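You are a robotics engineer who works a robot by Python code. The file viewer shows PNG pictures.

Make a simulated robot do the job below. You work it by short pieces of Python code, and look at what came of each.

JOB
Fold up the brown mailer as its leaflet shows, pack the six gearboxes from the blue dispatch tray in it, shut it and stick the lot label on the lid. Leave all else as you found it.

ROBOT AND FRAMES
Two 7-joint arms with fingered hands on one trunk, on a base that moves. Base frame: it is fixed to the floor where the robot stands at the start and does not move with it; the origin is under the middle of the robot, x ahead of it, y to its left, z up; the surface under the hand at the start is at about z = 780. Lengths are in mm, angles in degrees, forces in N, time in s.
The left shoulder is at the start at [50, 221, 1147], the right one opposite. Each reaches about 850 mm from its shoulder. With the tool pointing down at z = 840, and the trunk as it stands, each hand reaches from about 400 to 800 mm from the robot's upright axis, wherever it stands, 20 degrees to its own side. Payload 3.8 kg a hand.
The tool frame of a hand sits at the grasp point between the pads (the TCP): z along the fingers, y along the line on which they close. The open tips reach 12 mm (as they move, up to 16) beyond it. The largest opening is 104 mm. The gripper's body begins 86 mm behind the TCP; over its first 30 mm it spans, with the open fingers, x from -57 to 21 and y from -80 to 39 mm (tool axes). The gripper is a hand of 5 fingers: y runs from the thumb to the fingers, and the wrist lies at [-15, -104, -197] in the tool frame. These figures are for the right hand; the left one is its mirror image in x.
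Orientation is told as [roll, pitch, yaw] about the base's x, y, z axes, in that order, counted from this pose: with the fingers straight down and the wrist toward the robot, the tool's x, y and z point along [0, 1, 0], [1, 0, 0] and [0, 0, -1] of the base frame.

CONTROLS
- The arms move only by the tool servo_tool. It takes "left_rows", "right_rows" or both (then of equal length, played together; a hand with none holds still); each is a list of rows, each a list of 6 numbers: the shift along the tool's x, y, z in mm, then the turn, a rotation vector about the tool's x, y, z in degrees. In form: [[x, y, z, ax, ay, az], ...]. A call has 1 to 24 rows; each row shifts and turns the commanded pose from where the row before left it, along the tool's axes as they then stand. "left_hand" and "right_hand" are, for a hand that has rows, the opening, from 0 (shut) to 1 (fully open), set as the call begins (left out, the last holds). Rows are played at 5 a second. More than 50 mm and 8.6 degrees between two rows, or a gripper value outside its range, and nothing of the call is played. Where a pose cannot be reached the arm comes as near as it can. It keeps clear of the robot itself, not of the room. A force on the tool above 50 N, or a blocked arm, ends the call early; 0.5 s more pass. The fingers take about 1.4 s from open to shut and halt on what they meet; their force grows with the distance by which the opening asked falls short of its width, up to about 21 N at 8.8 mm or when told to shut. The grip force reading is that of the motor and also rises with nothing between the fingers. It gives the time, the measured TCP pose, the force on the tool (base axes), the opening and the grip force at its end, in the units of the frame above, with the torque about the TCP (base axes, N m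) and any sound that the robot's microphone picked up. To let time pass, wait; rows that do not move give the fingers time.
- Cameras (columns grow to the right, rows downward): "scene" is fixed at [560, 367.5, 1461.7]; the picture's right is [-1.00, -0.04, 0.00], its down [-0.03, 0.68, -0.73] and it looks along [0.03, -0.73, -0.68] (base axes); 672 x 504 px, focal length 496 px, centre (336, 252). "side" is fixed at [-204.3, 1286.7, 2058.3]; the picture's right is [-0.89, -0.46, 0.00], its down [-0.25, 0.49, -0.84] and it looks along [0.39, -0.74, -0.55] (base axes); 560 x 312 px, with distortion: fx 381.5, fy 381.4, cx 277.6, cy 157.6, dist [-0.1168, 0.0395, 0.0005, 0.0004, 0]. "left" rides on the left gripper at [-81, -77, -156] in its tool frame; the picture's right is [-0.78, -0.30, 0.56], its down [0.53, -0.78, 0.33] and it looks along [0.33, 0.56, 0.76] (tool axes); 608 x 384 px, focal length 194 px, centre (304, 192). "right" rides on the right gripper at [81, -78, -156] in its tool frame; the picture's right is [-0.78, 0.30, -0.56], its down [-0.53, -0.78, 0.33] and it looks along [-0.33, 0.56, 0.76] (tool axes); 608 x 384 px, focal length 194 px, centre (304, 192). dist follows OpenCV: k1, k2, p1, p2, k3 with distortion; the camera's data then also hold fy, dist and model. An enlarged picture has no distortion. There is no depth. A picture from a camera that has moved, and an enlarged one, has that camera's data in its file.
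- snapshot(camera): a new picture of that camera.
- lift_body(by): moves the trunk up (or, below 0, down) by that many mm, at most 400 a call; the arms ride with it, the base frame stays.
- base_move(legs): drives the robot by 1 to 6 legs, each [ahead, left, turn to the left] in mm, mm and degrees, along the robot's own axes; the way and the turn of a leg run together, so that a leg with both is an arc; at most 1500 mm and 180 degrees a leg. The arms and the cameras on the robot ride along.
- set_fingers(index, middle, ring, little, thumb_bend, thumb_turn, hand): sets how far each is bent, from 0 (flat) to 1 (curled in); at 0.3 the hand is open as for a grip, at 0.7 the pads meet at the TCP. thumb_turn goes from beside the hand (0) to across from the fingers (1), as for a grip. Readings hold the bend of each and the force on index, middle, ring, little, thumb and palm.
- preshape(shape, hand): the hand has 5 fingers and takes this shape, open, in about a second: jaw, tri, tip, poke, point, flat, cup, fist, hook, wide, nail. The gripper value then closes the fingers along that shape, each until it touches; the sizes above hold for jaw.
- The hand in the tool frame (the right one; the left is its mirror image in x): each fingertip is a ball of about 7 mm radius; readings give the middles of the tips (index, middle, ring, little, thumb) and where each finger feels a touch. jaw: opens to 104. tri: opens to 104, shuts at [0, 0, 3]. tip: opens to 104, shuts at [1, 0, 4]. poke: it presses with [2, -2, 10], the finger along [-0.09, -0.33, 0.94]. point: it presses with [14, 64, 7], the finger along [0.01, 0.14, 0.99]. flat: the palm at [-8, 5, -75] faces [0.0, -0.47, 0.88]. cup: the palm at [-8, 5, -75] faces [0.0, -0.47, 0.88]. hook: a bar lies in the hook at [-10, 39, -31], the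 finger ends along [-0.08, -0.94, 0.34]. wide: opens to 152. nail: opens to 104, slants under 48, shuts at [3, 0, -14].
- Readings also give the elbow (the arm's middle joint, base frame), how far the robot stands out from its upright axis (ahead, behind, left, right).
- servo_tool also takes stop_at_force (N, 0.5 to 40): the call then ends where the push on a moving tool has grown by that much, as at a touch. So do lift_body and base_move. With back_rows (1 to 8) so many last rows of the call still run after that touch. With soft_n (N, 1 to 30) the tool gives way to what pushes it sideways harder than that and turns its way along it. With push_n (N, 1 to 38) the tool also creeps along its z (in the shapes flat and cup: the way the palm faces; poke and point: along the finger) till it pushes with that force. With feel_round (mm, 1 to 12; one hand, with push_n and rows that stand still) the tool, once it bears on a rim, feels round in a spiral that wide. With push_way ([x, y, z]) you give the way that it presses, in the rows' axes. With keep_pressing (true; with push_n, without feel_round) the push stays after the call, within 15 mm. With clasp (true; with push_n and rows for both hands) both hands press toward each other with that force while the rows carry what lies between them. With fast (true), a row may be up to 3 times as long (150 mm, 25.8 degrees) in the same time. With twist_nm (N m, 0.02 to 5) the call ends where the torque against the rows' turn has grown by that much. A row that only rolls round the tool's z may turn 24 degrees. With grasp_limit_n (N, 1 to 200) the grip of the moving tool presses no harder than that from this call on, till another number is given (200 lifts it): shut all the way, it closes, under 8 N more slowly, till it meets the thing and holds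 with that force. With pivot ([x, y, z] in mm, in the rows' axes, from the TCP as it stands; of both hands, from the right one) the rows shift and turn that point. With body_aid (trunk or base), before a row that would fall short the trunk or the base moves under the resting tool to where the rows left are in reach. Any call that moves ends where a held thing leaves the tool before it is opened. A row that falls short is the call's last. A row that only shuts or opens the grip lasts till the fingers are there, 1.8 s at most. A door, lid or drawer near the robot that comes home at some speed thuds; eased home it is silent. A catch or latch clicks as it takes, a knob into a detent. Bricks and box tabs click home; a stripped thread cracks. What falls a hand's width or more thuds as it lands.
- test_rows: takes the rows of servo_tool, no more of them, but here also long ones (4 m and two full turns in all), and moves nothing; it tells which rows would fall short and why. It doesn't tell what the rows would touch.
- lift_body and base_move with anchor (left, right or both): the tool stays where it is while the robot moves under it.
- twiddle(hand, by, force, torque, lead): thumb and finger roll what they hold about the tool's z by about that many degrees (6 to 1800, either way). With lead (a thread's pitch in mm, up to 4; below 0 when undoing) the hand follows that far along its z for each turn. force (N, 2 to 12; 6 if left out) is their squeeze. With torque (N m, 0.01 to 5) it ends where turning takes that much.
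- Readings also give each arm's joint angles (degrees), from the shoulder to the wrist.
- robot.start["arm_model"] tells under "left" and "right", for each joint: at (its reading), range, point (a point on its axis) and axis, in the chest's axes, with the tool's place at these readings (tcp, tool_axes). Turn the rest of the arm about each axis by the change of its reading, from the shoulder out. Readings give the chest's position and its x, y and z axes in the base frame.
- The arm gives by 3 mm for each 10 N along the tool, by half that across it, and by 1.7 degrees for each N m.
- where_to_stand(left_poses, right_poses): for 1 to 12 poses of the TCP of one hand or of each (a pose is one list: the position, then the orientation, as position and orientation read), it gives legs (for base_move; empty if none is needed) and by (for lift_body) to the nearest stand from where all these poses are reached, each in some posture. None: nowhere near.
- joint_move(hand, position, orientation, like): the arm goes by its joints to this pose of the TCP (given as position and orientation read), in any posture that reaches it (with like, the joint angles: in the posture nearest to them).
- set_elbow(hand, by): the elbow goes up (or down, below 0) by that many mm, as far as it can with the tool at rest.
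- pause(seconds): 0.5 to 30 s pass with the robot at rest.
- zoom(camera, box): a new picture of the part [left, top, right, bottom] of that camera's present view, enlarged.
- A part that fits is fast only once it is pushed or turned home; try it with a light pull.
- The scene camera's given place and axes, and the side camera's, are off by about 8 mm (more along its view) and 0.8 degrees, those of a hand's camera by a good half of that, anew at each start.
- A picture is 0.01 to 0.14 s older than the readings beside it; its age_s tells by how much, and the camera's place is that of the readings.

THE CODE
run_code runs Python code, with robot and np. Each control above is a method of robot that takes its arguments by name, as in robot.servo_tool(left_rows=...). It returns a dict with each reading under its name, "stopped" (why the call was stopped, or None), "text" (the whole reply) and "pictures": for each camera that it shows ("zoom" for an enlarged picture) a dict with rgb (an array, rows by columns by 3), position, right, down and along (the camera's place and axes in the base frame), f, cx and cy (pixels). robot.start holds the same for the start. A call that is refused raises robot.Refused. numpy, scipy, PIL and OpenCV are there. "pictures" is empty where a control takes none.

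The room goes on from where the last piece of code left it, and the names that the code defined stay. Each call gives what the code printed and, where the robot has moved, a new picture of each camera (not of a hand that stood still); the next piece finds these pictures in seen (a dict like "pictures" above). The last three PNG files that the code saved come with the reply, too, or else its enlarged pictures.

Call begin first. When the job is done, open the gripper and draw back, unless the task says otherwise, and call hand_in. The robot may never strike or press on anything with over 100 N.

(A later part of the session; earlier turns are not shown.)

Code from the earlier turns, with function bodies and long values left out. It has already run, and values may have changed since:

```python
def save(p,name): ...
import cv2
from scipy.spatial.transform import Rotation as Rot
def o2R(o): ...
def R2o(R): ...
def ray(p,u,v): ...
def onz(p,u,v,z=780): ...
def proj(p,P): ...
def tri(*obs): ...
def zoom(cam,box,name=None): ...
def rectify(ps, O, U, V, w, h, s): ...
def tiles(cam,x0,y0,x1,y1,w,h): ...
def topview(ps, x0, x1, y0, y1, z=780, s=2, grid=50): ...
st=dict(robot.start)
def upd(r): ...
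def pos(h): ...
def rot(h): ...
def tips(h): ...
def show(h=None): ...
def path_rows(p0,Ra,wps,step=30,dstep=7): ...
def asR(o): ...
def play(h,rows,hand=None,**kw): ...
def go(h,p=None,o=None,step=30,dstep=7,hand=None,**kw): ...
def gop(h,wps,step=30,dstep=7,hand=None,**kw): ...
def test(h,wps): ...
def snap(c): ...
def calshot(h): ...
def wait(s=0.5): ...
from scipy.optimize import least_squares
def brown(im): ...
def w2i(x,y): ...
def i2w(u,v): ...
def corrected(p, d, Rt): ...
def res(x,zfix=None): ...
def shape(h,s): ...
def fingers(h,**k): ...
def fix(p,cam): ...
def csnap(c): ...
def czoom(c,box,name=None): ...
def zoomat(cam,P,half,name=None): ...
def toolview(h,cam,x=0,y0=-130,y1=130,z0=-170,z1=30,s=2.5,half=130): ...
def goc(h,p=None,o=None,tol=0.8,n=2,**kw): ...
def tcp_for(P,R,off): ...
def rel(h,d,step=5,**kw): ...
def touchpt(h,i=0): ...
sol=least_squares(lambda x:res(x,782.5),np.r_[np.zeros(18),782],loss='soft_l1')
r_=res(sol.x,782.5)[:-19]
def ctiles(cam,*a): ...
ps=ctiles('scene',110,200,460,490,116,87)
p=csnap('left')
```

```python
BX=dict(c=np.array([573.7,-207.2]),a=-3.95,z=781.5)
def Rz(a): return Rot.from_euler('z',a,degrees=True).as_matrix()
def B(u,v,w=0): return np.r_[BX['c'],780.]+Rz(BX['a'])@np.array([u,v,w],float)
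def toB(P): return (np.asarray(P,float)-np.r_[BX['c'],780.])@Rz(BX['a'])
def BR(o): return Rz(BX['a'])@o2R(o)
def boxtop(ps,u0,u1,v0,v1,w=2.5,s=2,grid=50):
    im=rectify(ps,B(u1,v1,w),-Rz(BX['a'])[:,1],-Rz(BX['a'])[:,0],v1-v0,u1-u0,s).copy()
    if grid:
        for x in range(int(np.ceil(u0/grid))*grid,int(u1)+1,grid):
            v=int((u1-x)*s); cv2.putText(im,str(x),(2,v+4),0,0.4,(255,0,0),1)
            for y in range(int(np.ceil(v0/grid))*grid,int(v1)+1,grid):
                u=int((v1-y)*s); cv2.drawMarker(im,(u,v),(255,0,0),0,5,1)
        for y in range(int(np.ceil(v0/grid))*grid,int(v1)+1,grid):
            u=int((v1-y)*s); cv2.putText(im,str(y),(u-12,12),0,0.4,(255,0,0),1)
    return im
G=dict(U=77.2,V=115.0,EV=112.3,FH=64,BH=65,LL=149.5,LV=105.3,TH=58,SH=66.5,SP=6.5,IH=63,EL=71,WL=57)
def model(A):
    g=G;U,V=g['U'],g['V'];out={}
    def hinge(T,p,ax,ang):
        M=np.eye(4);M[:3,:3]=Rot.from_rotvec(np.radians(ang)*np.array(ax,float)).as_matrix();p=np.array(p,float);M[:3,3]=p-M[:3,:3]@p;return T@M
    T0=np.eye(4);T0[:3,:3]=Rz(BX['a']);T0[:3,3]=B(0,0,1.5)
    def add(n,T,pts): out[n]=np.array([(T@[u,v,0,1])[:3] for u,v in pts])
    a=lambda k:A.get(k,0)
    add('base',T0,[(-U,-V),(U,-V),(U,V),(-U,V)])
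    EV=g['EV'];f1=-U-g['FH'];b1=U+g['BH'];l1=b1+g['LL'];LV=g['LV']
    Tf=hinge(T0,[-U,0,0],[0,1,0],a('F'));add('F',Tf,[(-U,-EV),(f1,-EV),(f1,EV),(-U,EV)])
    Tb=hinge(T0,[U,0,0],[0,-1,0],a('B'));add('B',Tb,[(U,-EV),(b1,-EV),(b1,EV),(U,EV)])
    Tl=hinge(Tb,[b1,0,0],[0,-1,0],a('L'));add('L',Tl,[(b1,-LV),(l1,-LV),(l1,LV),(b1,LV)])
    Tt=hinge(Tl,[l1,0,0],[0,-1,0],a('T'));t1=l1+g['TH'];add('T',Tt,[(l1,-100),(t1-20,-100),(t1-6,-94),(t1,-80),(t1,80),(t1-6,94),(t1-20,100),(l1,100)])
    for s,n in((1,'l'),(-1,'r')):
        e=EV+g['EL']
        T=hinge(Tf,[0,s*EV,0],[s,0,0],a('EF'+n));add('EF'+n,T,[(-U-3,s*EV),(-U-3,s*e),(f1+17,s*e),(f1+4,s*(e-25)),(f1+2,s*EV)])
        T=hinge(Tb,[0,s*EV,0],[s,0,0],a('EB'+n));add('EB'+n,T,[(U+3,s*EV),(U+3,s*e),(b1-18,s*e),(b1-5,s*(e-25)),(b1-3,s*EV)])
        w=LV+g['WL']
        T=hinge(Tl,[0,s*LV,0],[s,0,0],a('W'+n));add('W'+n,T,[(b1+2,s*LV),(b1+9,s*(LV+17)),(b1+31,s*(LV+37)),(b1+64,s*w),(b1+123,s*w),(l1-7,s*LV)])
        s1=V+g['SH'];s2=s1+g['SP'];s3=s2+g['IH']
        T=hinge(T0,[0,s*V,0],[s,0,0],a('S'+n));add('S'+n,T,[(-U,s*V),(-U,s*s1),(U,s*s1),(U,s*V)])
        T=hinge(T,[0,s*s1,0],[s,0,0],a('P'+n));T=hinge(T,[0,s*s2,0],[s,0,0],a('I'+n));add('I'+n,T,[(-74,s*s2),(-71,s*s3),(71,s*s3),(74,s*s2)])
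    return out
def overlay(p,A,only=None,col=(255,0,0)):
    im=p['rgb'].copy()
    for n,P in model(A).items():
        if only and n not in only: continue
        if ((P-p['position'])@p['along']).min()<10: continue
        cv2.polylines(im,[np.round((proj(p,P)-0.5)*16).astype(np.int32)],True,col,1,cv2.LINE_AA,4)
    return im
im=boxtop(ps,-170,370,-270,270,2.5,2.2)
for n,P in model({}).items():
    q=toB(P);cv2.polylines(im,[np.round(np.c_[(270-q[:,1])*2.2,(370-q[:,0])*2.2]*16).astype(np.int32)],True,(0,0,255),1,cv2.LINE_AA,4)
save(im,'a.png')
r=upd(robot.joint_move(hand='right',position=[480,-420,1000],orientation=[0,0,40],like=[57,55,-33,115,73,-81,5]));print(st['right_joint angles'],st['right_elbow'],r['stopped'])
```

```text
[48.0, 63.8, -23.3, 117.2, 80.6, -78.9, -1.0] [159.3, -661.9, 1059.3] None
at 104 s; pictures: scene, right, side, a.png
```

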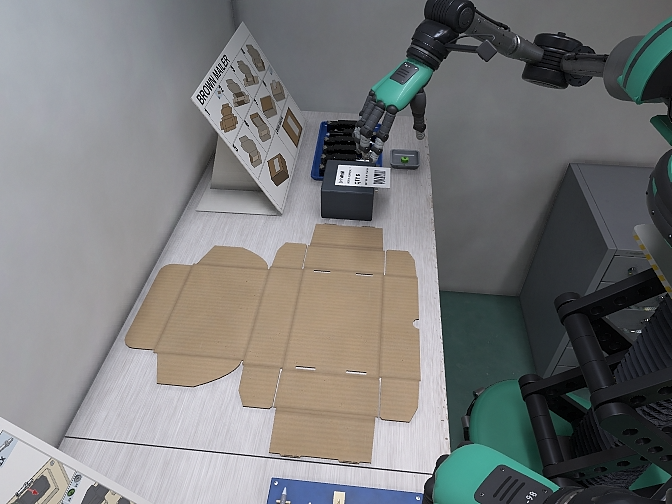

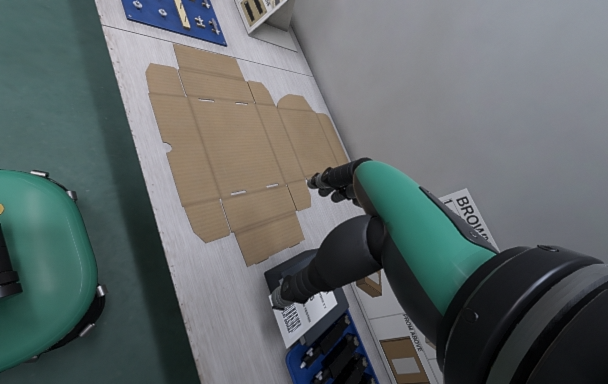

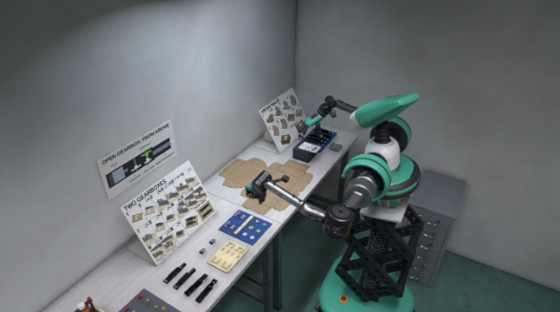

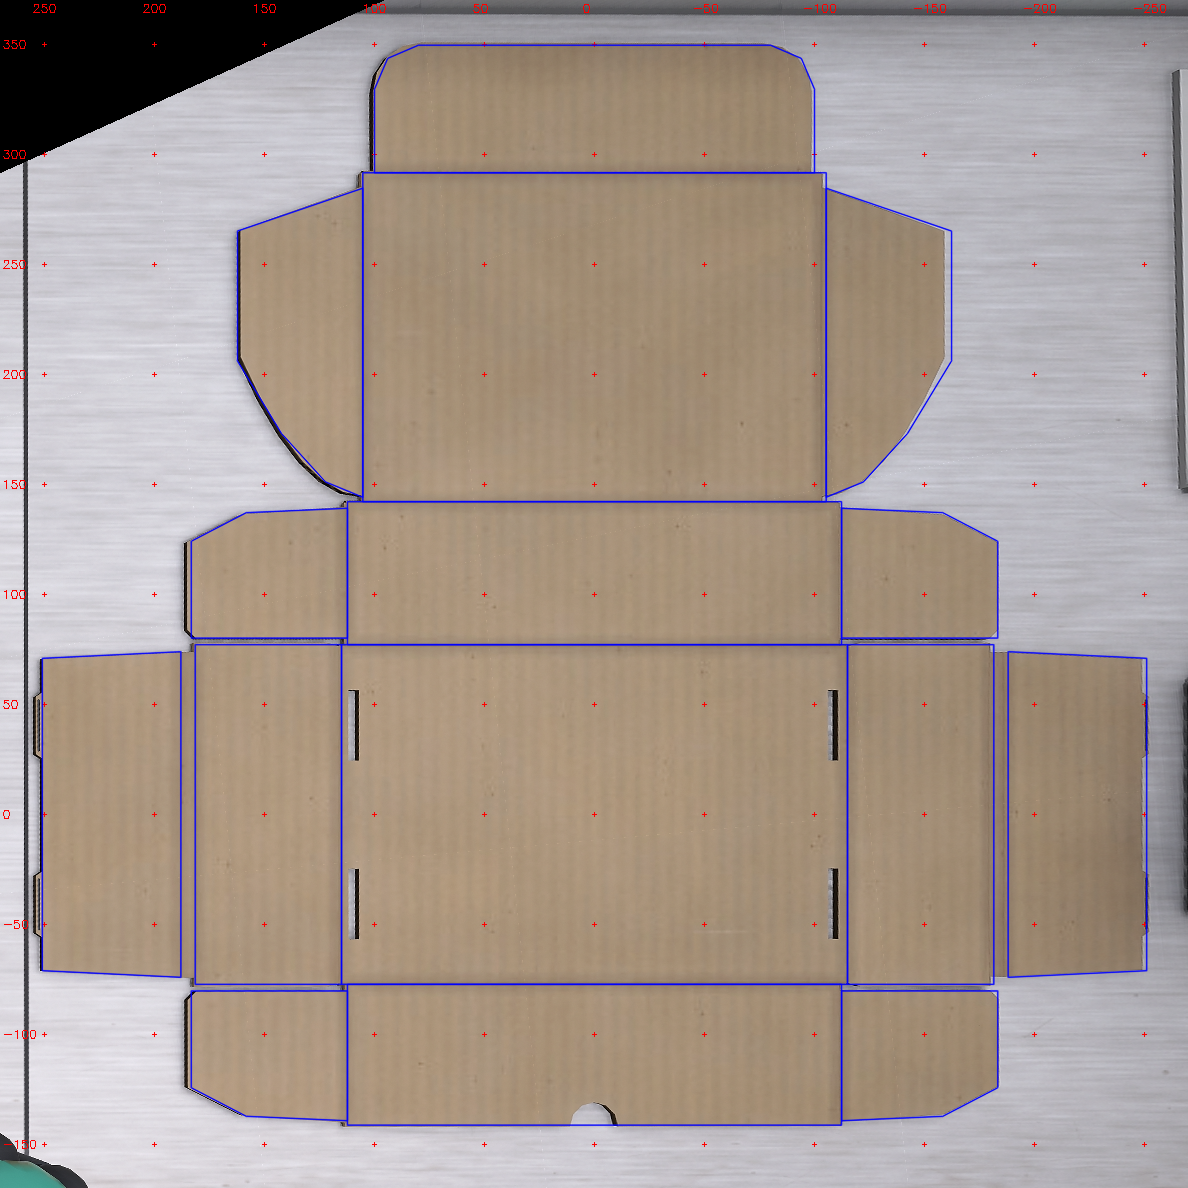

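```python
BX['c']=BX['c']+np.array([0,0.7])
Z6=[[0]*6]
def hold(h,P,R,n=8,z0=12):
    goc(h,np.array(P)+[0,0,40],R,n=1);goc(h,np.array(P)+[0,0,z0],R,n=1)
    rel(h,[0,0,-z0-6],2,stop_at_force=2)
    r=play(h,Z6*5,push_n=n,keep_pressing=True);show(h);return r
play('right',Z6,hand=0.6);print(st['right_fingertips'])
go('right',B(15,-70,150),BR([0,0,50]))
hold('right',B(15,-70,15),BR([0,0,50]))
shape('left','nail');play('left',Z6*2,hand=0.44);print(st['left_fingertips'],st['left_bend'])
fingers('left',index=1.0);print(st['left_fingertips'],st['left_bend'])
Rn=BR([0,0,-10])
th=np.array(st['left_fingertips'][4])
go('left',tcp_for(B(-155,45,100),Rn,th),Rn)
goc('left',tcp_for(B(-153,45,20),Rn,th),Rn);show('left');print(toB(tips('left')[4]),st['left_joint angles'])
zoomat('left',tips('left')[4],70,'a.png');
```

```text
[[6.3, 38.2, 3.4], [-10.4, 39.2, 3.6], [-26.9, 38.9, 0.3], [-42.3, 41.4, -12.0], [-0.5, -39.2, 2.7]]
  go right err 4.5 None
  go right err 4.7 None
R p [ 585.4 -276.3  794.7] o [ 0.  -0.3 46.4] F [ 0.2 -0.5  8.4] w 61.6 ff [0.0, 6.4, 0.0, 0.0, 2.6, 0.1] t 114.0 
[[-0.9, 30.6, -13.8], [9.3, -4.6, -47.4], [25.3, -7.2, -55.2], [37.2, -8.2, -62.4], [-1.5, -31.4, -13.1]] [0.61, 0.93, 0.95, 0.96, 0.4, 1.0]
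[[-7.1, 2.4, -27.7], [9.3, -4.6, -47.4], [25.3, -7.2, -55.2], [37.2, -8.2, -62.4], [-1.5, -31.4, -13.1]] [0.81, 0.93, 0.95, 0.96, 0.4, 1.0]
L p [ 455.3 -156.3  787.3] o [  0.    0.1 -14. ] F [-0.3  0.4  0.1] w 35.5 ff [0.0, 0.0, 0.1, 0.0, 0.0, 0.1] t 124.8 
[-152.7   45.9   20.5] [54.5, 37.0, -73.7, 115.8, 22.3, -74.8, 62.0]
at 125 s; pictures: scene, right, left, side, a.png
```

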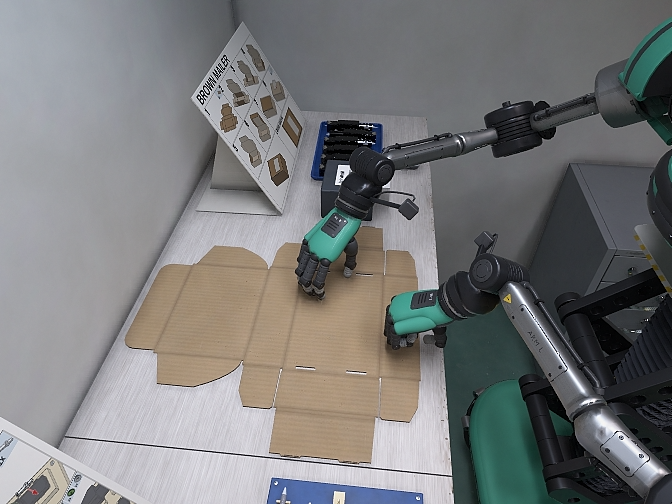

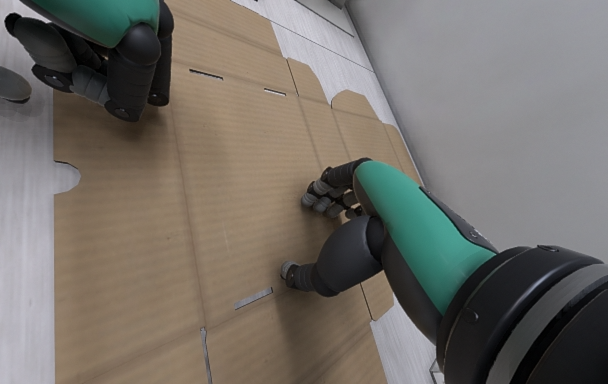

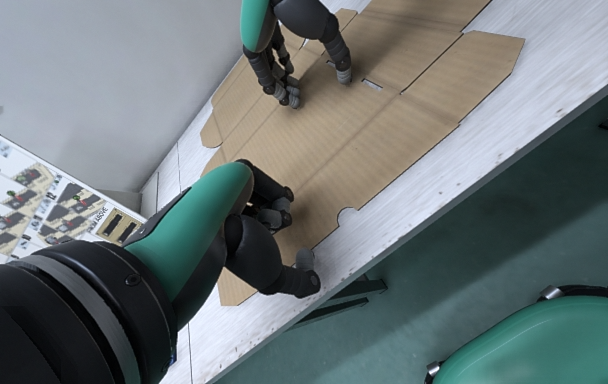

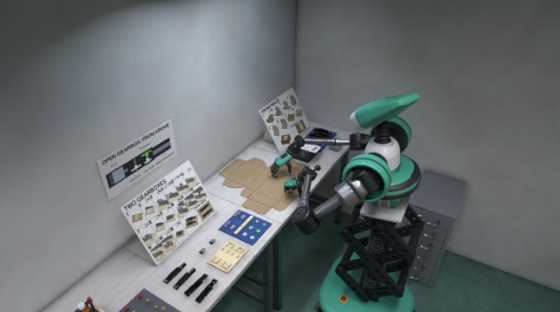

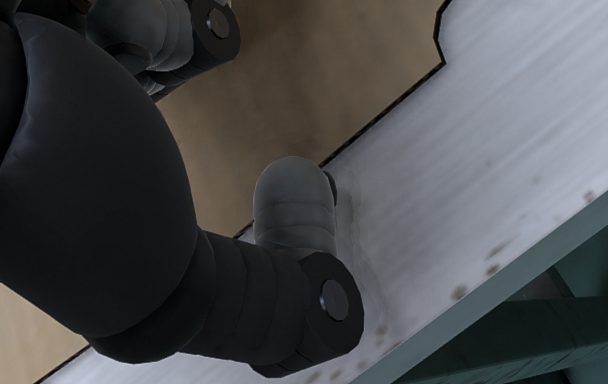

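```python
def rep(h,i):
    t=touchpt(h,i)
    print(h[0],'tip',toB(tips(h)[i]),'touch',None if t is None else toB(t),'F',np.array(st.get(h+'_mean force',st[h+'_force']) if 0 else st[h+'_force'])@Rz(BX['a']),'ff',st[h+'_finger forces'],'STOP' if st['stopped'] else '')
def relB(h,d,step=5,**kw): return rel(h,Rz(BX['a'])@np.array(d,float),step,**kw)
relB('left',[0,0,-15],1,stop_at_force=1.5);rep('left',4)
play('left',Z6*4,push_n=2.5);rep('left',4)
for i in range(5):
    relB('left',[2,0,0],1,push_n=2.5);rep('left',4)
    if st['left_force'][0]<-5: break
zoomat('left',tips('left')[4],50,'a.png');zoomat('right',tips('left')[4],50,'b.png');
```

```text
l tip [-153.4   47.5    8.1] touch [-147.7   49.5   -1.7] F [0.5 0.2 0.9] ff [0.1, 0.1, 0.0, 0.0, 0.8, 0.0] 
l tip [-153.2   47.5    7.9] touch [-147.    49.9   -0.3] F [-0.8 -0.7  2.2] ff [0.1, 0.0, 0.1, 0.0, 2.3, 0.1] 
l tip [-150.2   45.8    8.6] touch [-144.5   47.8   -0.2] F [-0.9 -0.5  2.8] ff [0.0, 0.1, 0.1, 0.0, 2.4, 0.1] 
l tip [-149.2   47.1    9. ] touch [-142.8   49.7    0.2] F [-1.5 -0.   2.1] ff [0.0, 0.0, 0.0, 0.1, 2.6, 0.1] 
l tip [-149.    47.7    7.6] touch [-143.1   49.4   -0.7] F [-0.9 -0.1  3. ] ff [0.1, 0.0, 0.0, 0.0, 2.6, 0.1] 
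l tip [-147.1   48.1    7.8] touch [-140.8   50.5   -0. ] F [-3.4  0.7  3.1] ff [0.1, 0.0, 0.0, 0.1, 5.3, 0.0] 
l tip [-145.4   47.7    8.1] touch [-139.5   49.3    0.1] F [-4.9  1.8  3.9] ff [0.0, 0.0, 0.0, 0.0, 7.0, 0.1]
at 133 s; pictures: scene, left, side, a.png, b.png
```

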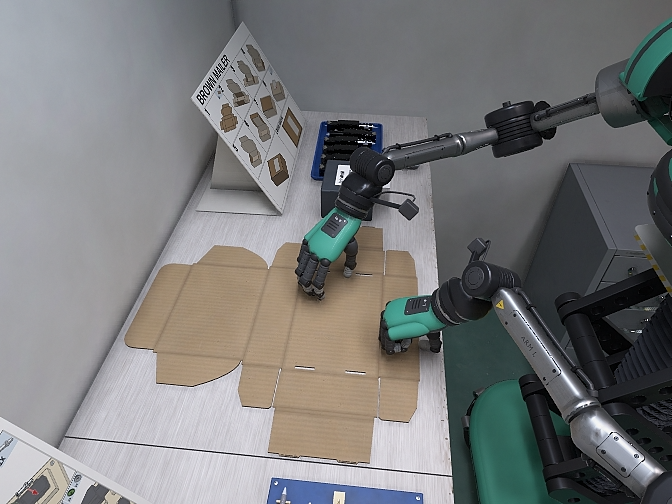

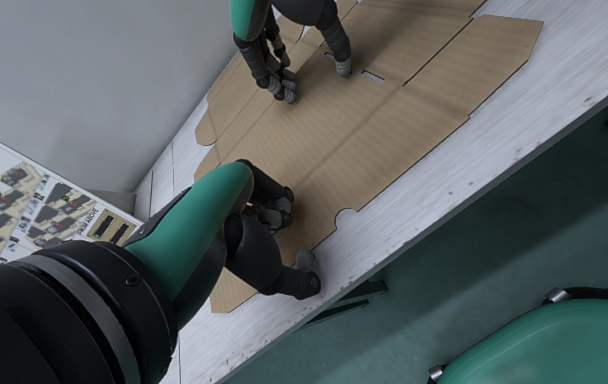

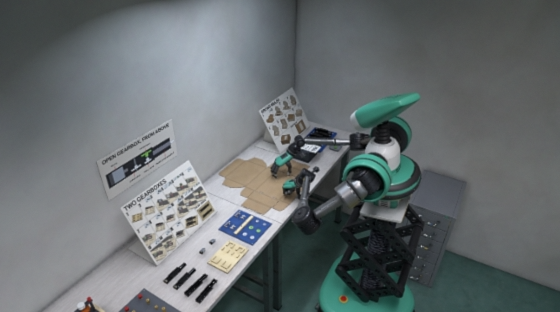

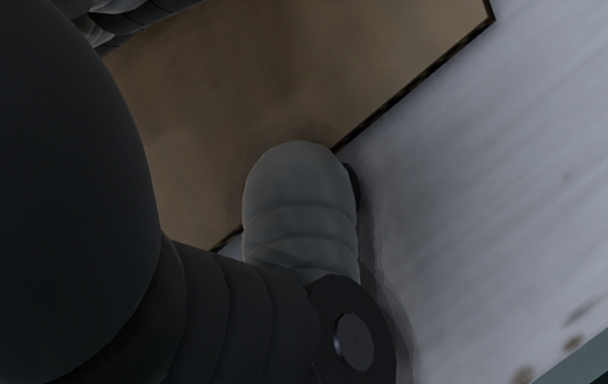

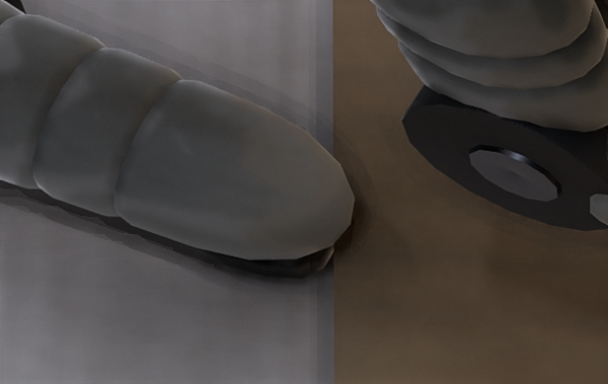

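```python
for d in ([0,0,3],[0.3,0,4],[0.8,0,4],[1.0,0,4]):
    relB('left',d,2);rep('left',4)
zoomat('left',tips('left')[4],90,'a.png');zoomat('scene',tips('left')[4],70,'b.png');
```

```text
l tip [-145.2   47.4    9.2] touch [-139.9   49.7    0.9] F [-2.2  0.5 -0.3] ff [0.0, 0.1, 0.0, 0.0, 2.4, 0.1] 
l tip [-144.1   45.8   12.6] touch [-139.8   47.6    5.1] F [ 0.3 -0.3  0.6] ff [0.0, 0.0, 0.0, 0.0, 0.1, 0.0] 
l tip [-143.6   46.7   16.3] touch [-139.4   48.5    8.7] F [-1.   0.  -0.4] ff [0.1, 0.0, 0.1, 0.0, 0.0, 0.0] 
l tip [-141.9   47.9   22. ] touch [-137.7   49.6   14.5] F [-0.2  0.7  0.3] ff [0.0, 0.1, 0.0, 0.1, 0.0, 0.0]
at 136 s; pictures: scene, left, side, a.png, b.png
```

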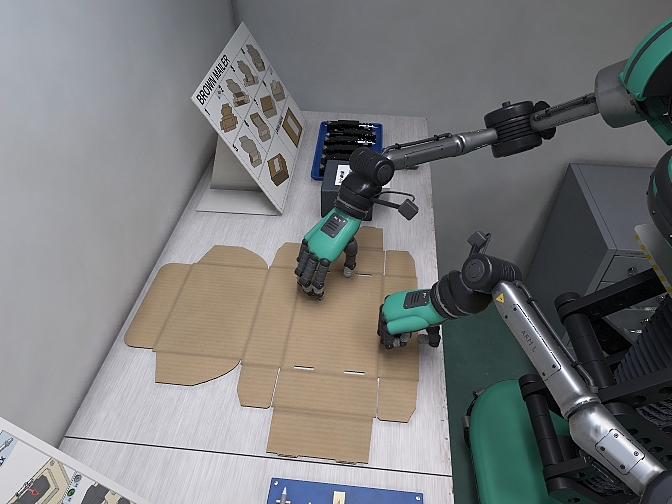

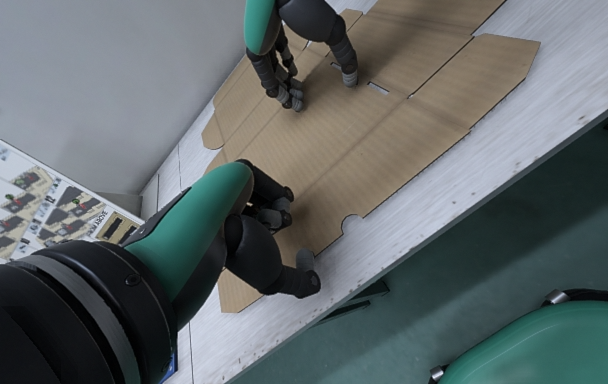

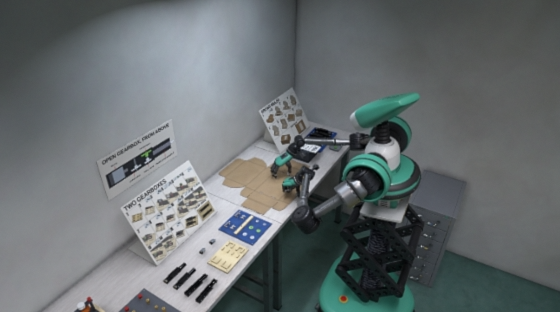

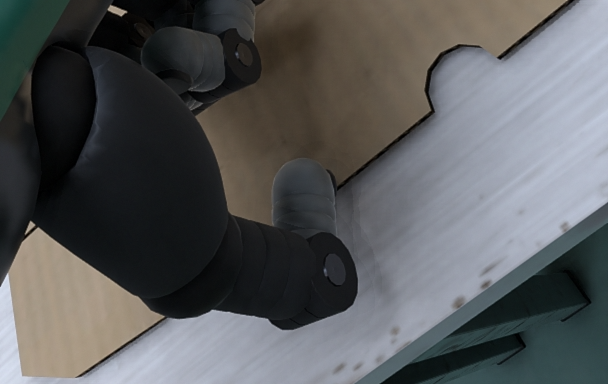

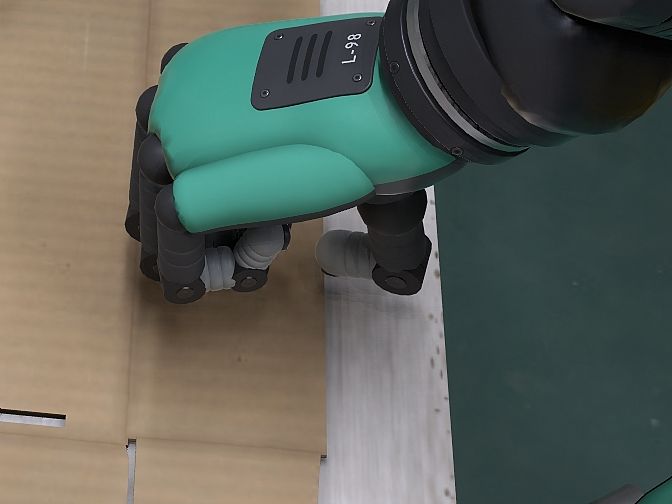

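```python
def upd(r):
    for h in('left','right'):
        if h+'_position' in r: st.pop(h+'_touch',None);st.pop(h+'_mean force',None)
    for k,v in r.items():
        if k!='pictures': st[k]=v
    return r
REF0=boxtop(ps,-200,400,-300,300,2.5,3,0);REF0b=brown(REF0);BX0=dict(BX)
FE=dict(s1=(40.6,109),s2=(-40.6,109),s3=(40.6,-109),s4=(-40.6,-109),il1=(71,250),il2=(-71,250),ir1=(71,-250),ir2=(-71,-250),wl=(265,162),wr=(265,-160),tl=(345,95),tr=(345,-95),notch=(-136,0),efl=(-125,183),efr=(-125,-183),ebl=(124,183),ebr=(124,-183))
def scene_tiles(u0=-160,u1=360,v0=-270,v1=270,w=2.5,size=140):
    p=csnap('scene');q=proj(p,np.array([B(u,v,w) for u in(u0,u1) for v in(v0,v1)]))
    x0,y0=np.maximum(q.min(0)-10,0);x1,y1=np.minimum(q.max(0)+10,[672,504])
    x1=max(x1,x0+size);y1=max(y1,y0+size*.75)
    return ctiles('scene',x0,y0,x1,y1,size,size*.75)
def fitbox(names=None,pics=None,srch=14,apply=True,thr=0.8):
    pics=pics or scene_tiles()
    im=boxtop(pics,-200,400,-300,300,2.5,3,0);b=brown(im);P=[];Q=[];N=[]
    for n in names or FE:
        u,v=FE[n];x,y=int((300-v)*3),int((400-u)*3);s=srch*3
        ax,ay=(15,60) if n[0]=='s' else (45,45)
        T=REF0b[y-ay:y+ay+1,x-ax:x+ax+1];W=b[y-ay-s:y+ay+s+1,x-ax-s:x+ax+s+1]
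        m=cv2.matchTemplate(W,T,cv2.TM_CCOEFF_NORMED);_,mx,_,(lx,ly)=cv2.minMaxLoc(m)
        if mx>thr and 0<lx<2*s and 0<ly<2*s: P.append([u,v]);Q.append(B(u-(ly-s)/3,v-(lx-s)/3)[:2]);N.append(n)
    P=np.array(P);Q=np.array(Q)
    if len(P)<2: print('fitbox: too few',N);return im
    f=lambda x:(P@Rz(x[2])[:2,:2].T+x[:2]-Q).ravel()
    s=least_squares(f,np.r_[BX['c'],BX['a']],loss='soft_l1',f_scale=0.7)
    print('fit',s.x,dict(zip(N,np.round(np.linalg.norm(f(s.x).reshape(-1,2),axis=1),1).tolist())))
    if apply: BX['c']=s.x[:2].copy();BX['a']=s.x[2]
    return im
im=fitbox()
rel('right',[0,0,20],10)
hold('right',B(20,-55,15),BR([0,0,65]),n=18)
im=fitbox()
th=np.array(st['left_fingertips'][4]);Rn=BR([0,0,-5])
print(test('left',[(tcp_for(B(-153,20,20),Rn,th),Rn)]))
save(im[::3,::3],'a.png')
```

```text
fit [ 575.5 -206.4   -4.4] {'s1': 0.2, 's2': 0.2, 's4': 0.2, 'il1': 0.2, 'il2': 0.2, 'ir2': 0.1, 'wl': 0.1, 'wr': 0.1, 'tl': 0.1, 'tr': 0.0, 'efl': 0.2, 'efr': 0.9, 'ebl': 0.2, 'ebr': 0.2}
R p [ 594.  -261.   794.8] o [-0.3 -0.2 60.5] F [-0.3 -0.2 18.8] w 63.3 ff [0.6, 5.3, 0.0, 0.0, 11.9, 0.0] t 143.0 
fit [ 575.5 -206.5   -4.4] {'s1': 0.1, 's2': 0.1, 's4': 0.1, 'il1': 0.1, 'il2': 0.1, 'ir2': 0.1, 'wl': 0.1, 'wr': 0.0, 'tl': 0.0, 'tr': 0.0, 'efl': 0.2, 'efr': 0.7, 'ebl': 0.1, 'ebr': 0.1}
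every row is in reach
left fingertips at the last pose, as now bent (base frame): [[449.0, -182.0, 843.0], [452.0, -168.0, 832.0], [452.0, -152.0, 841.0], [453.0, -140.0, 847.0], [424.0, -173.0, 799.0]]
at 143 s; pictures: scene, right, side, a.png
```

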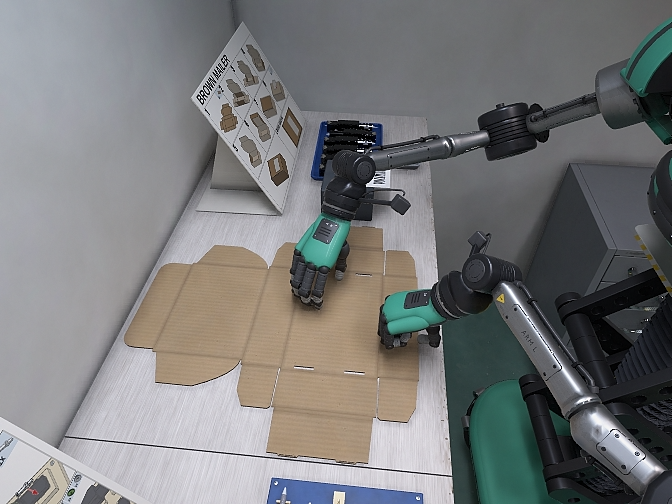

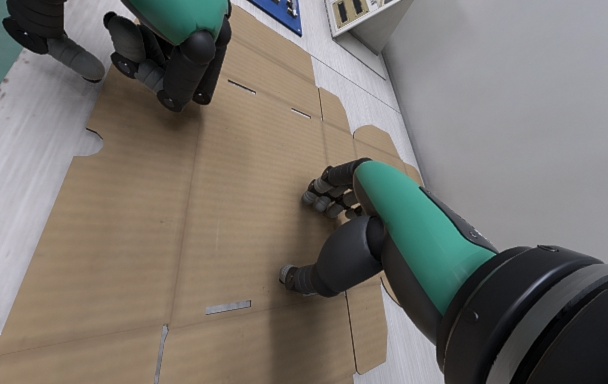

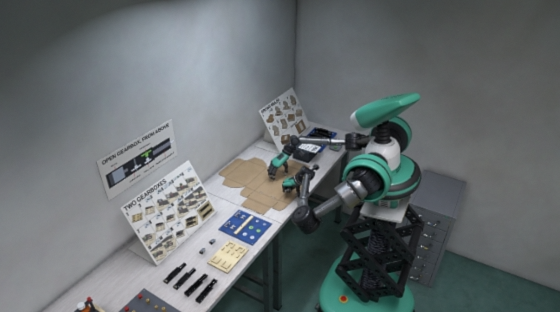

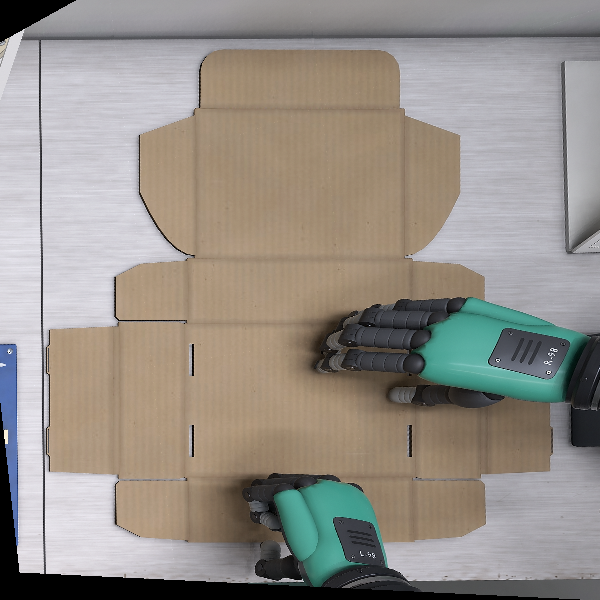

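```python
def wayB(h,d): return [float(x) for x in rot(h).T@Rz(BX['a'])@(np.array(d,float)/np.linalg.norm(d))]
goc('left',tcp_for(B(-153,25,20),Rn,th),Rn)
relB('left',[0,0,-15],1,stop_at_force=1.5);play('left',Z6*4,push_n=5);rep('left',4)
for i in range(6):
    relB('left',[2,0,0],1,push_n=5);rep('left',4)
    if st['left_force'][0]<-7: break
a=zoomat('left',tips('left')[4],60)['rgb']
relB('left',[0,0,2],1,push_n=5,push_way=wayB('left',[1,0,0]));rep('left',4)
relB('left',[0,0,4],1,push_n=4,push_way=wayB('left',[1,0,0]));rep('left',4)
b=zoomat('left',tips('left')[4],60)['rgb']
save(np.hstack([a,b]),'a.png')
```

```text
l tip [-151.9   25.     7.9] touch [-146.4   27.8   -0.2] F [0.7 0.3 4.6] ff [0.0, 0.0, 0.0, 0.1, 4.5, 0.1] 
l tip [-151.4   24.1    8.7] touch [-144.6   26.6    0.1] F [-2.6  1.   5.5] ff [0.0, 0.0, 0.1, 0.0, 5.5, 0.0] 
l tip [-148.2   25.4    7.9] touch [-141.5   27.8   -0.7] F [-2.4 -0.1  5.7] ff [0.0, 0.1, 0.0, 0.1, 5.4, 0.1] 
l tip [-146.6   24.     8.1] touch [-141.9   26.8    0.5] F [-4.5 -0.3  6.3] ff [0.0, 0.0, 0.1, 0.1, 7.5, 0.0] 
l tip [-146.6   24.3    8.6] touch [-141.6   27.3    0.4] F [-5.9 -0.4  7.4] ff [0.0, 0.1, 0.0, 0.0, 9.7, 0.1] 
l tip [-146.3   25.4    8.8] touch [-139.4   26.5    2.3] F [-7.8  0.4  6.2] ff [0.0, 0.0, 0.0, 0.0, 11.0, 0.0] 
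l tip [-146.4   25.6    8.9] touch [-140.9   26.9    1.4] F [-3.8 -0.8  1.9] ff [0.0, 0.0, 0.0, 0.0, 7.2, 0.1] 
l tip [-147.1   25.5    9.9] touch [-141.9   25.6    3.4] F [-2.7 -0.8 -0.3] ff [0.0, 0.0, 0.0, 0.1, 4.6, 0.0]
at 158 s; pictures: scene, left, side, a.png
```

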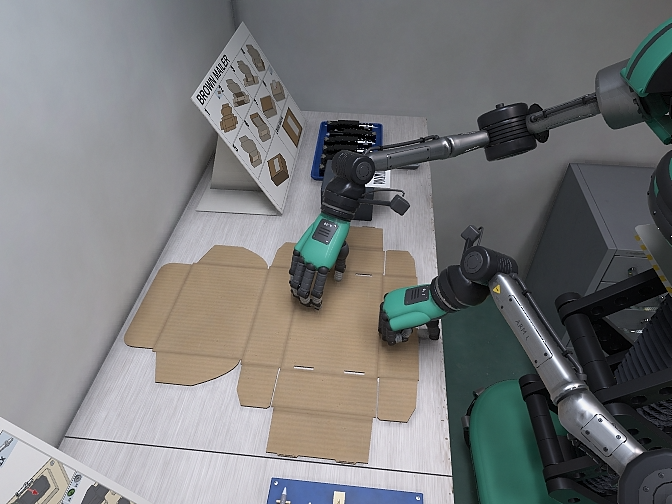

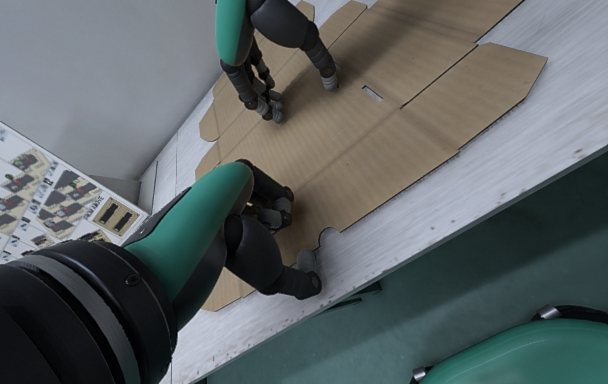

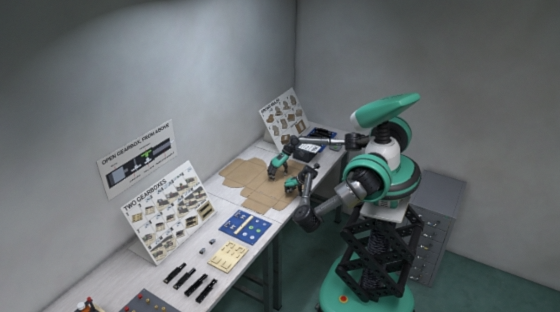

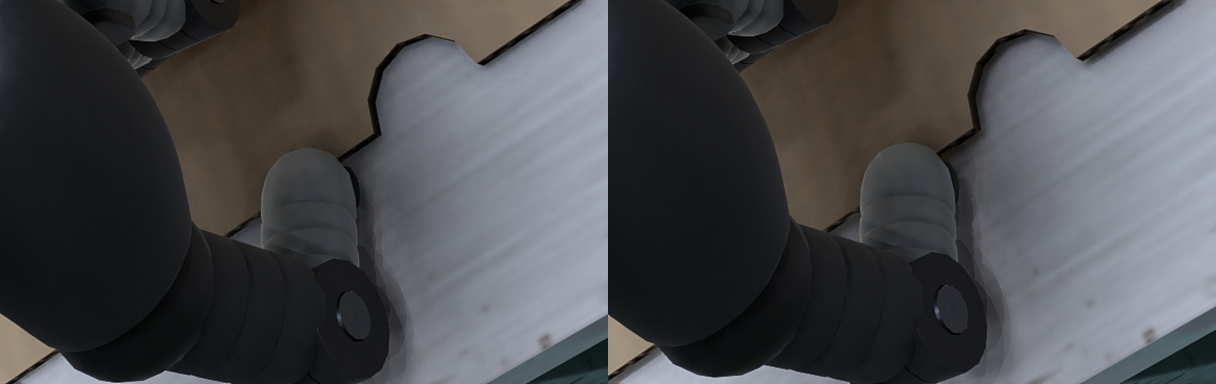

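```python
ims=[]
for k in range(4):
    t=toB(touchpt('left',4)) if touchpt('left',4) is not None else None
    if t is None: break
    a=np.arctan2(t[2]-1.5,-77.2-t[0]);print('ang',np.degrees(a))
    relB('left',[5*np.sin(a+0.04),0,5*np.cos(a+0.04)],1.7,push_n=3,push_way=wayB('left',[np.cos(a),0,-np.sin(a)]));rep('left',4)
zoomat('left',tips('left')[4],60,'a.png');zoomat('right',tips('left')[4],60,'b.png');
```

```text
ang 1.6780368028177777
l tip [-146.8   23.    15.2] touch [-140.7   24.4    7.5] F [-2.3 -0.8 -1.7] ff [0.1, 0.0, 0.0, 0.0, 4.1, 0.1] 
ang 5.386512295819858
l tip [-144.2   24.    19.8] touch [-140.5   25.7   12.6] F [-3.1  0.3 -1.4] ff [0.2, 0.0, 0.0, 0.0, 4.6, 0.0] 
ang 9.945616235699973
l tip [-143.8   24.    24.3] touch [-141.    26.1   15.6] F [-3.2 -0.2 -3. ] ff [0.0, 0.1, 0.1, 0.1, 5.0, 0.0] 
ang 12.512807766038245
l tip [-141.9   24.7   28.5] touch [-139.1   25.4   20.4] F [-3.3 -0.2 -4. ] ff [0.0, 0.0, 0.0, 0.0, 4.5, 0.1]
at 162 s; pictures: scene, left, side, a.png, b.png
```

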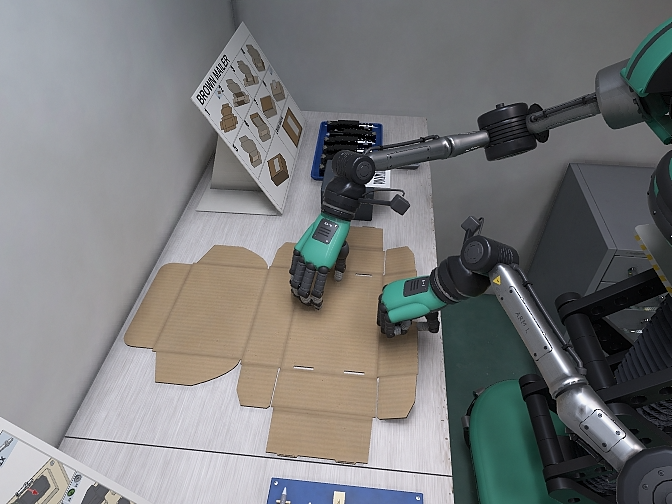

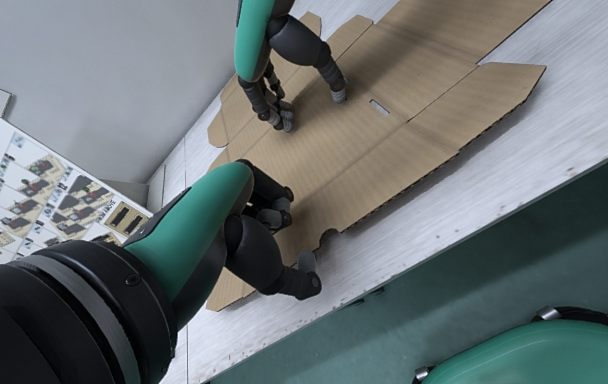

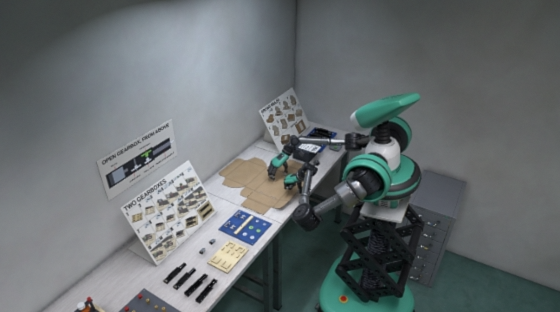

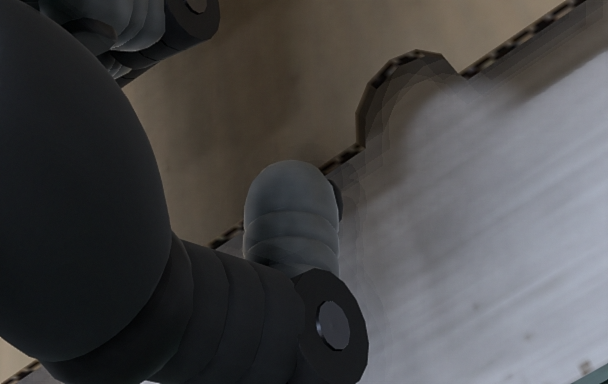

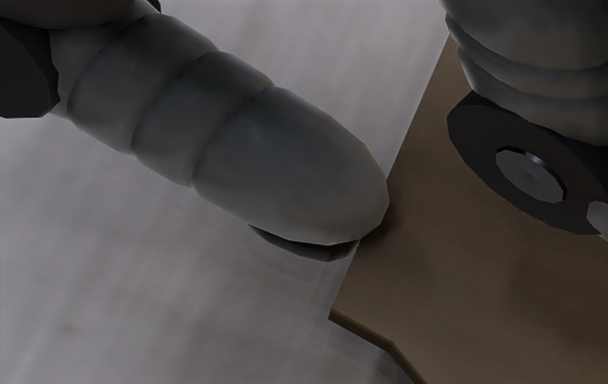

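```python
def FB(h): return np.array(st.get(h+'_mean force') or st[h+'_force'])@Rz(BX['a'])
for k in range(8):
    tp=touchpt('left',4)
    if tp is None: break
    t=toB(tp)
    a=np.arctan2(t[2]-1.5,-77.2-t[0]);F=FB('left')
    print('ang %.0f r %.1f Ft %.1f'%(np.degrees(a),np.hypot(t[2]-1.5,-77.2-t[0]),-(F[0]*np.sin(a)+F[2]*np.cos(a))))
    relB('left',[7*np.sin(a+0.055),0,7*np.cos(a+0.055)],1.8,push_n=2,push_way=wayB('left',[np.cos(a+.05),0,-np.sin(a+.05)]));rep('left',4)
zoomat('left',tips('left')[4],60,'a.png');zoomat('right',tips('left')[4],60,'b.png');
```

```text
ang 17 r 64.7 Ft 4.8
l tip [-140.2   24.5   34.2] touch [-135.6   24.    26.2] F [-2.8  0.3 -3.7] ff [0.0, 0.0, 0.1, 0.0, 4.6, 0.1] 
ang 23 r 63.4 Ft 4.5
l tip [-136.2   25.3   41.6] touch [-132.8   24.9   33.1] F [-4.2  0.8 -3. ] ff [0.0, 0.0, 0.0, 0.0, 4.9, 0.0] 
ang 30 r 63.9 Ft 4.7
l tip [-132.1   25.5   48.4] touch [-127.9   24.2   40.1] F [-4.1  1.1 -2.1] ff [0.0, 0.0, 0.1, 0.0, 4.8, 0.1] 
ang 37 r 63.7 Ft 4.2
l tip [-128.2   24.6   51.7] touch [-124.7   25.4   43.6] F [-2.6  1.  -2.5] ff [0.1, 0.1, 0.1, 0.0, 4.6, 0.0] 
ang 42 r 63.5 Ft 3.6
l tip [-121.9   24.1   56.7] touch [-116.5   28.7   48.2] F [-4.   1.2 -2.6] ff [0.0, 0.0, 0.0, 0.0, 4.9, 0.1] 
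ang 50 r 61.0 Ft 4.7
l tip [-116.4   23.3   61.8] touch [-111.6   27.9   53.3] F [-3.8  0.8 -1.7] ff [0.1, 0.0, 0.0, 0.1, 4.8, 0.0] 
ang 56 r 62.2 Ft 4.1
l tip [-109.1   23.6   64.9] touch [-103.4   27.3   56.3] F [-5.6  0.6 -1. ] ff [0.0, 0.1, 0.0, 0.0, 5.2, 0.1] 
ang 64 r 60.7 Ft 5.4
l tip [-103.    24.7   68.4] touch [-98.4  28.   60.1] F [-4.6  1.  -0.1] ff [0.1, 0.0, 0.0, 0.0, 5.4, 0.1]
at 173 s; pictures: scene, left, side, a.png, b.png
```

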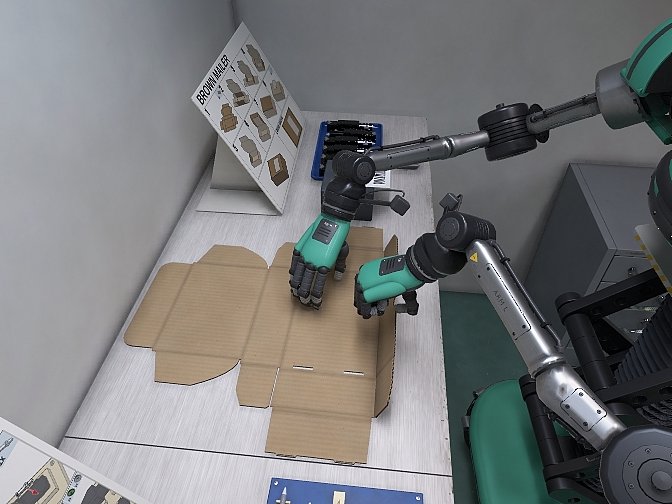

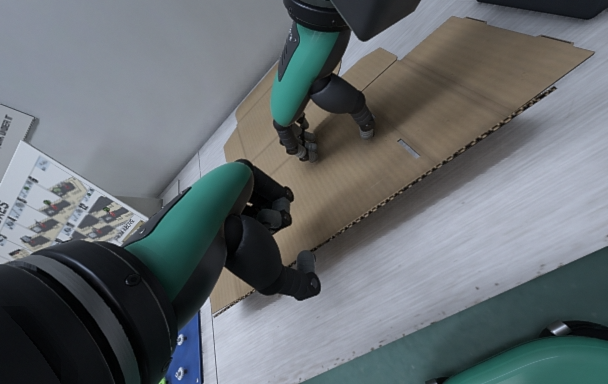

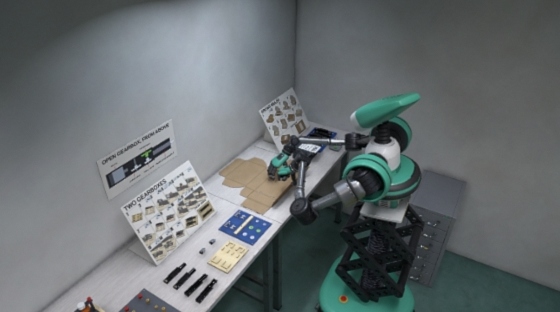

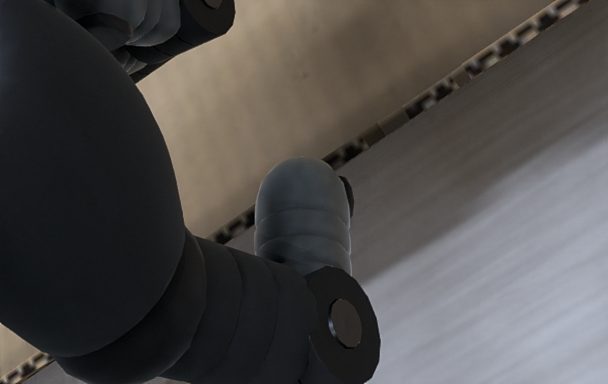

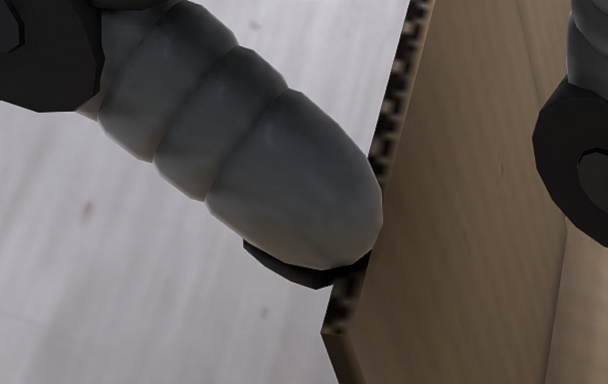

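```python
relB('left',[-30,0,-3],4);wait()
im=fitbox(['s1','s2','s4','il1','il2','wl','wr','tl','tr','ebl','ebr'])
def multi(p,As,only):
    im=p['rgb'].copy();cols=[(255,0,0),(0,255,0),(0,120,255),(255,255,0),(255,0,255)]
    for A,c in zip(As,cols):
        im=overlay(dict(p,rgb=im),A,only,c)
    return im
p=zoomat('scene',B(-100,120,30),70)
save(multi(p,[{'F':a} for a in(40,50,60)],['F','EFl']),'a.png')
```

```text
fit [ 576.4 -206.2   -4.8] {'s1': 0.2, 's2': 0.1, 's4': 0.1, 'il1': 0.1, 'il2': 0.2, 'wl': 0.2, 'wr': 0.2, 'tl': 0.1, 'tr': 0.0, 'ebl': 0.0, 'ebr': 0.2}
at 175 s; pictures: scene, left, side, a.png
```

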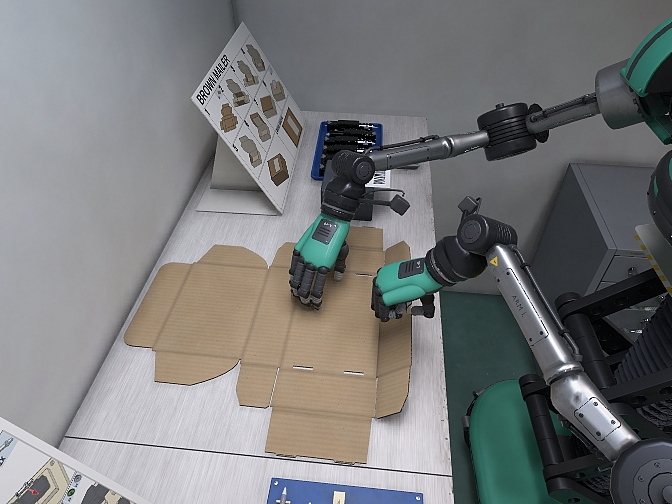

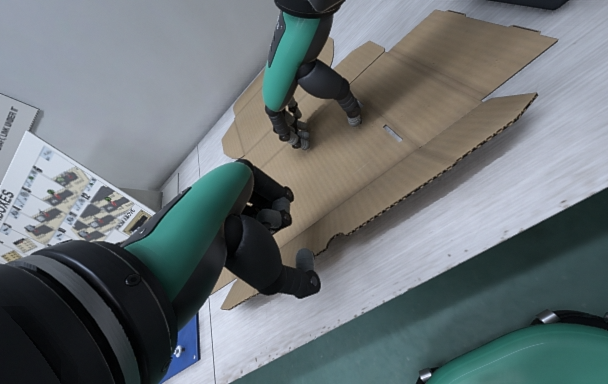

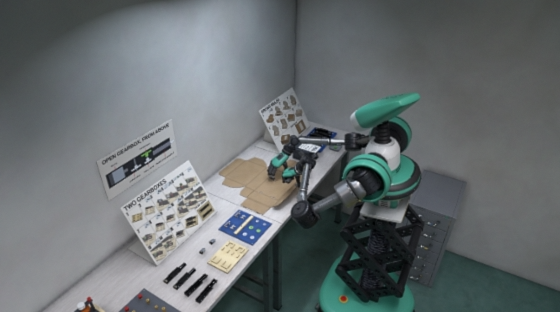

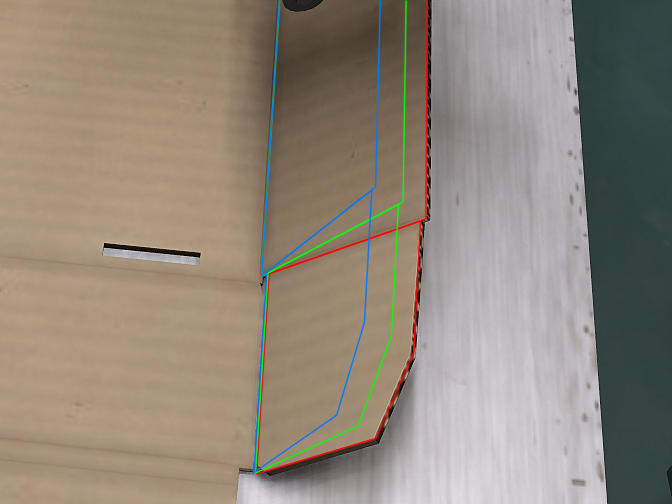

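```python
def tipoff(h,i): return np.array(st[h+'_fingertips'][i],float)
def tipgo(h,i,pts,R=None,step=6,off=None,**kw):
    off=tipoff(h,i) if off is None else off
    wps=[]
    for q in pts:
        Rq=rot(h) if R is None else R
        if len(q)==2: q,Rq=q
        wps.append((tcp_for(B(*q),Rq,off),Rq))
    return gop(h,wps,step,**kw)
def arcF(a,r,d,v):
    a=np.radians(a);return (-G['U']-r*np.cos(a)-d*np.sin(a),v,1.5+r*np.sin(a)-d*np.cos(a))
Rn=BR([0,0,-5]);th=tipoff('left',4)
tipgo('left',4,[(-160,35,62),(-160,35,29),(-135,35,27)],Rn,12,th);rep('left',4)
for seg in ([40,50,60,70,80],[90,100],[108,114],[118]):
    tipgo('left',4,[arcF(a,52,8.5 if a<85 else 10.5,35) for a in seg],Rn,4,th);rep('left',4)
p=zoomat('scene',B(-70,120,30),70)
a=multi(p,[{'F':a} for a in(110,120,130)],['F','EFl'])
tipgo('left',4,[arcF(a,52,10,35) for a in (105,90,75,70)],Rn,6,th);wait(2)
im=fitbox(['s1','s2','s4','il1','il2','wl','wr','tl','tr','ebl','ebr'])
p=zoomat('scene',B(-70,120,30),70)
save(np.hstack([a,multi(p,[{'F':a} for a in(80,90,100)],['F','EFl'])]),'a.png')
```

```text
l tip [-134.6   34.4   27.2] touch None F [-1.5  0.2 -0.5] ff [0.0, 0.0, 0.0, 0.0, 0.0, 0.1] 
l tip [-98.2  35.   50.6] touch [-91.3  35.7  51.7] F [-4.2  0.9 -2.7] ff [0.0, 0.1, 0.0, 0.0, 4.5, 0.0] 
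l tip [-79.   36.2  53.3] touch [-73.   35.8  53.6] F [-4.   1.4 -1.6] ff [0.0, 0.1, 0.0, 0.0, 4.2, 0.0] 
l tip [-67.   32.7  54. ] touch [-61.5  36.4  45.5] F [-4.9  0.4 -1.5] ff [0.1, 0.0, 0.0, 0.1, 4.3, 0.0] 
l tip [-63.   33.5  53.5] touch [-59.5  37.   44.9] F [-4.1 -0.4  1.8] ff [0.1, 0.0, 0.1, 0.1, 4.5, 0.1] 
fit [ 577.4 -205.8   -5.2] {'s1': 0.2, 's2': 0.1, 'il1': 0.2, 'il2': 0.0, 'wl': 0.1, 'wr': 0.1, 'tl': 0.1, 'tr': 0.1, 'ebl': 0.1, 'ebr': 0.2}
at 190 s; pictures: scene, left, side, a.png
```

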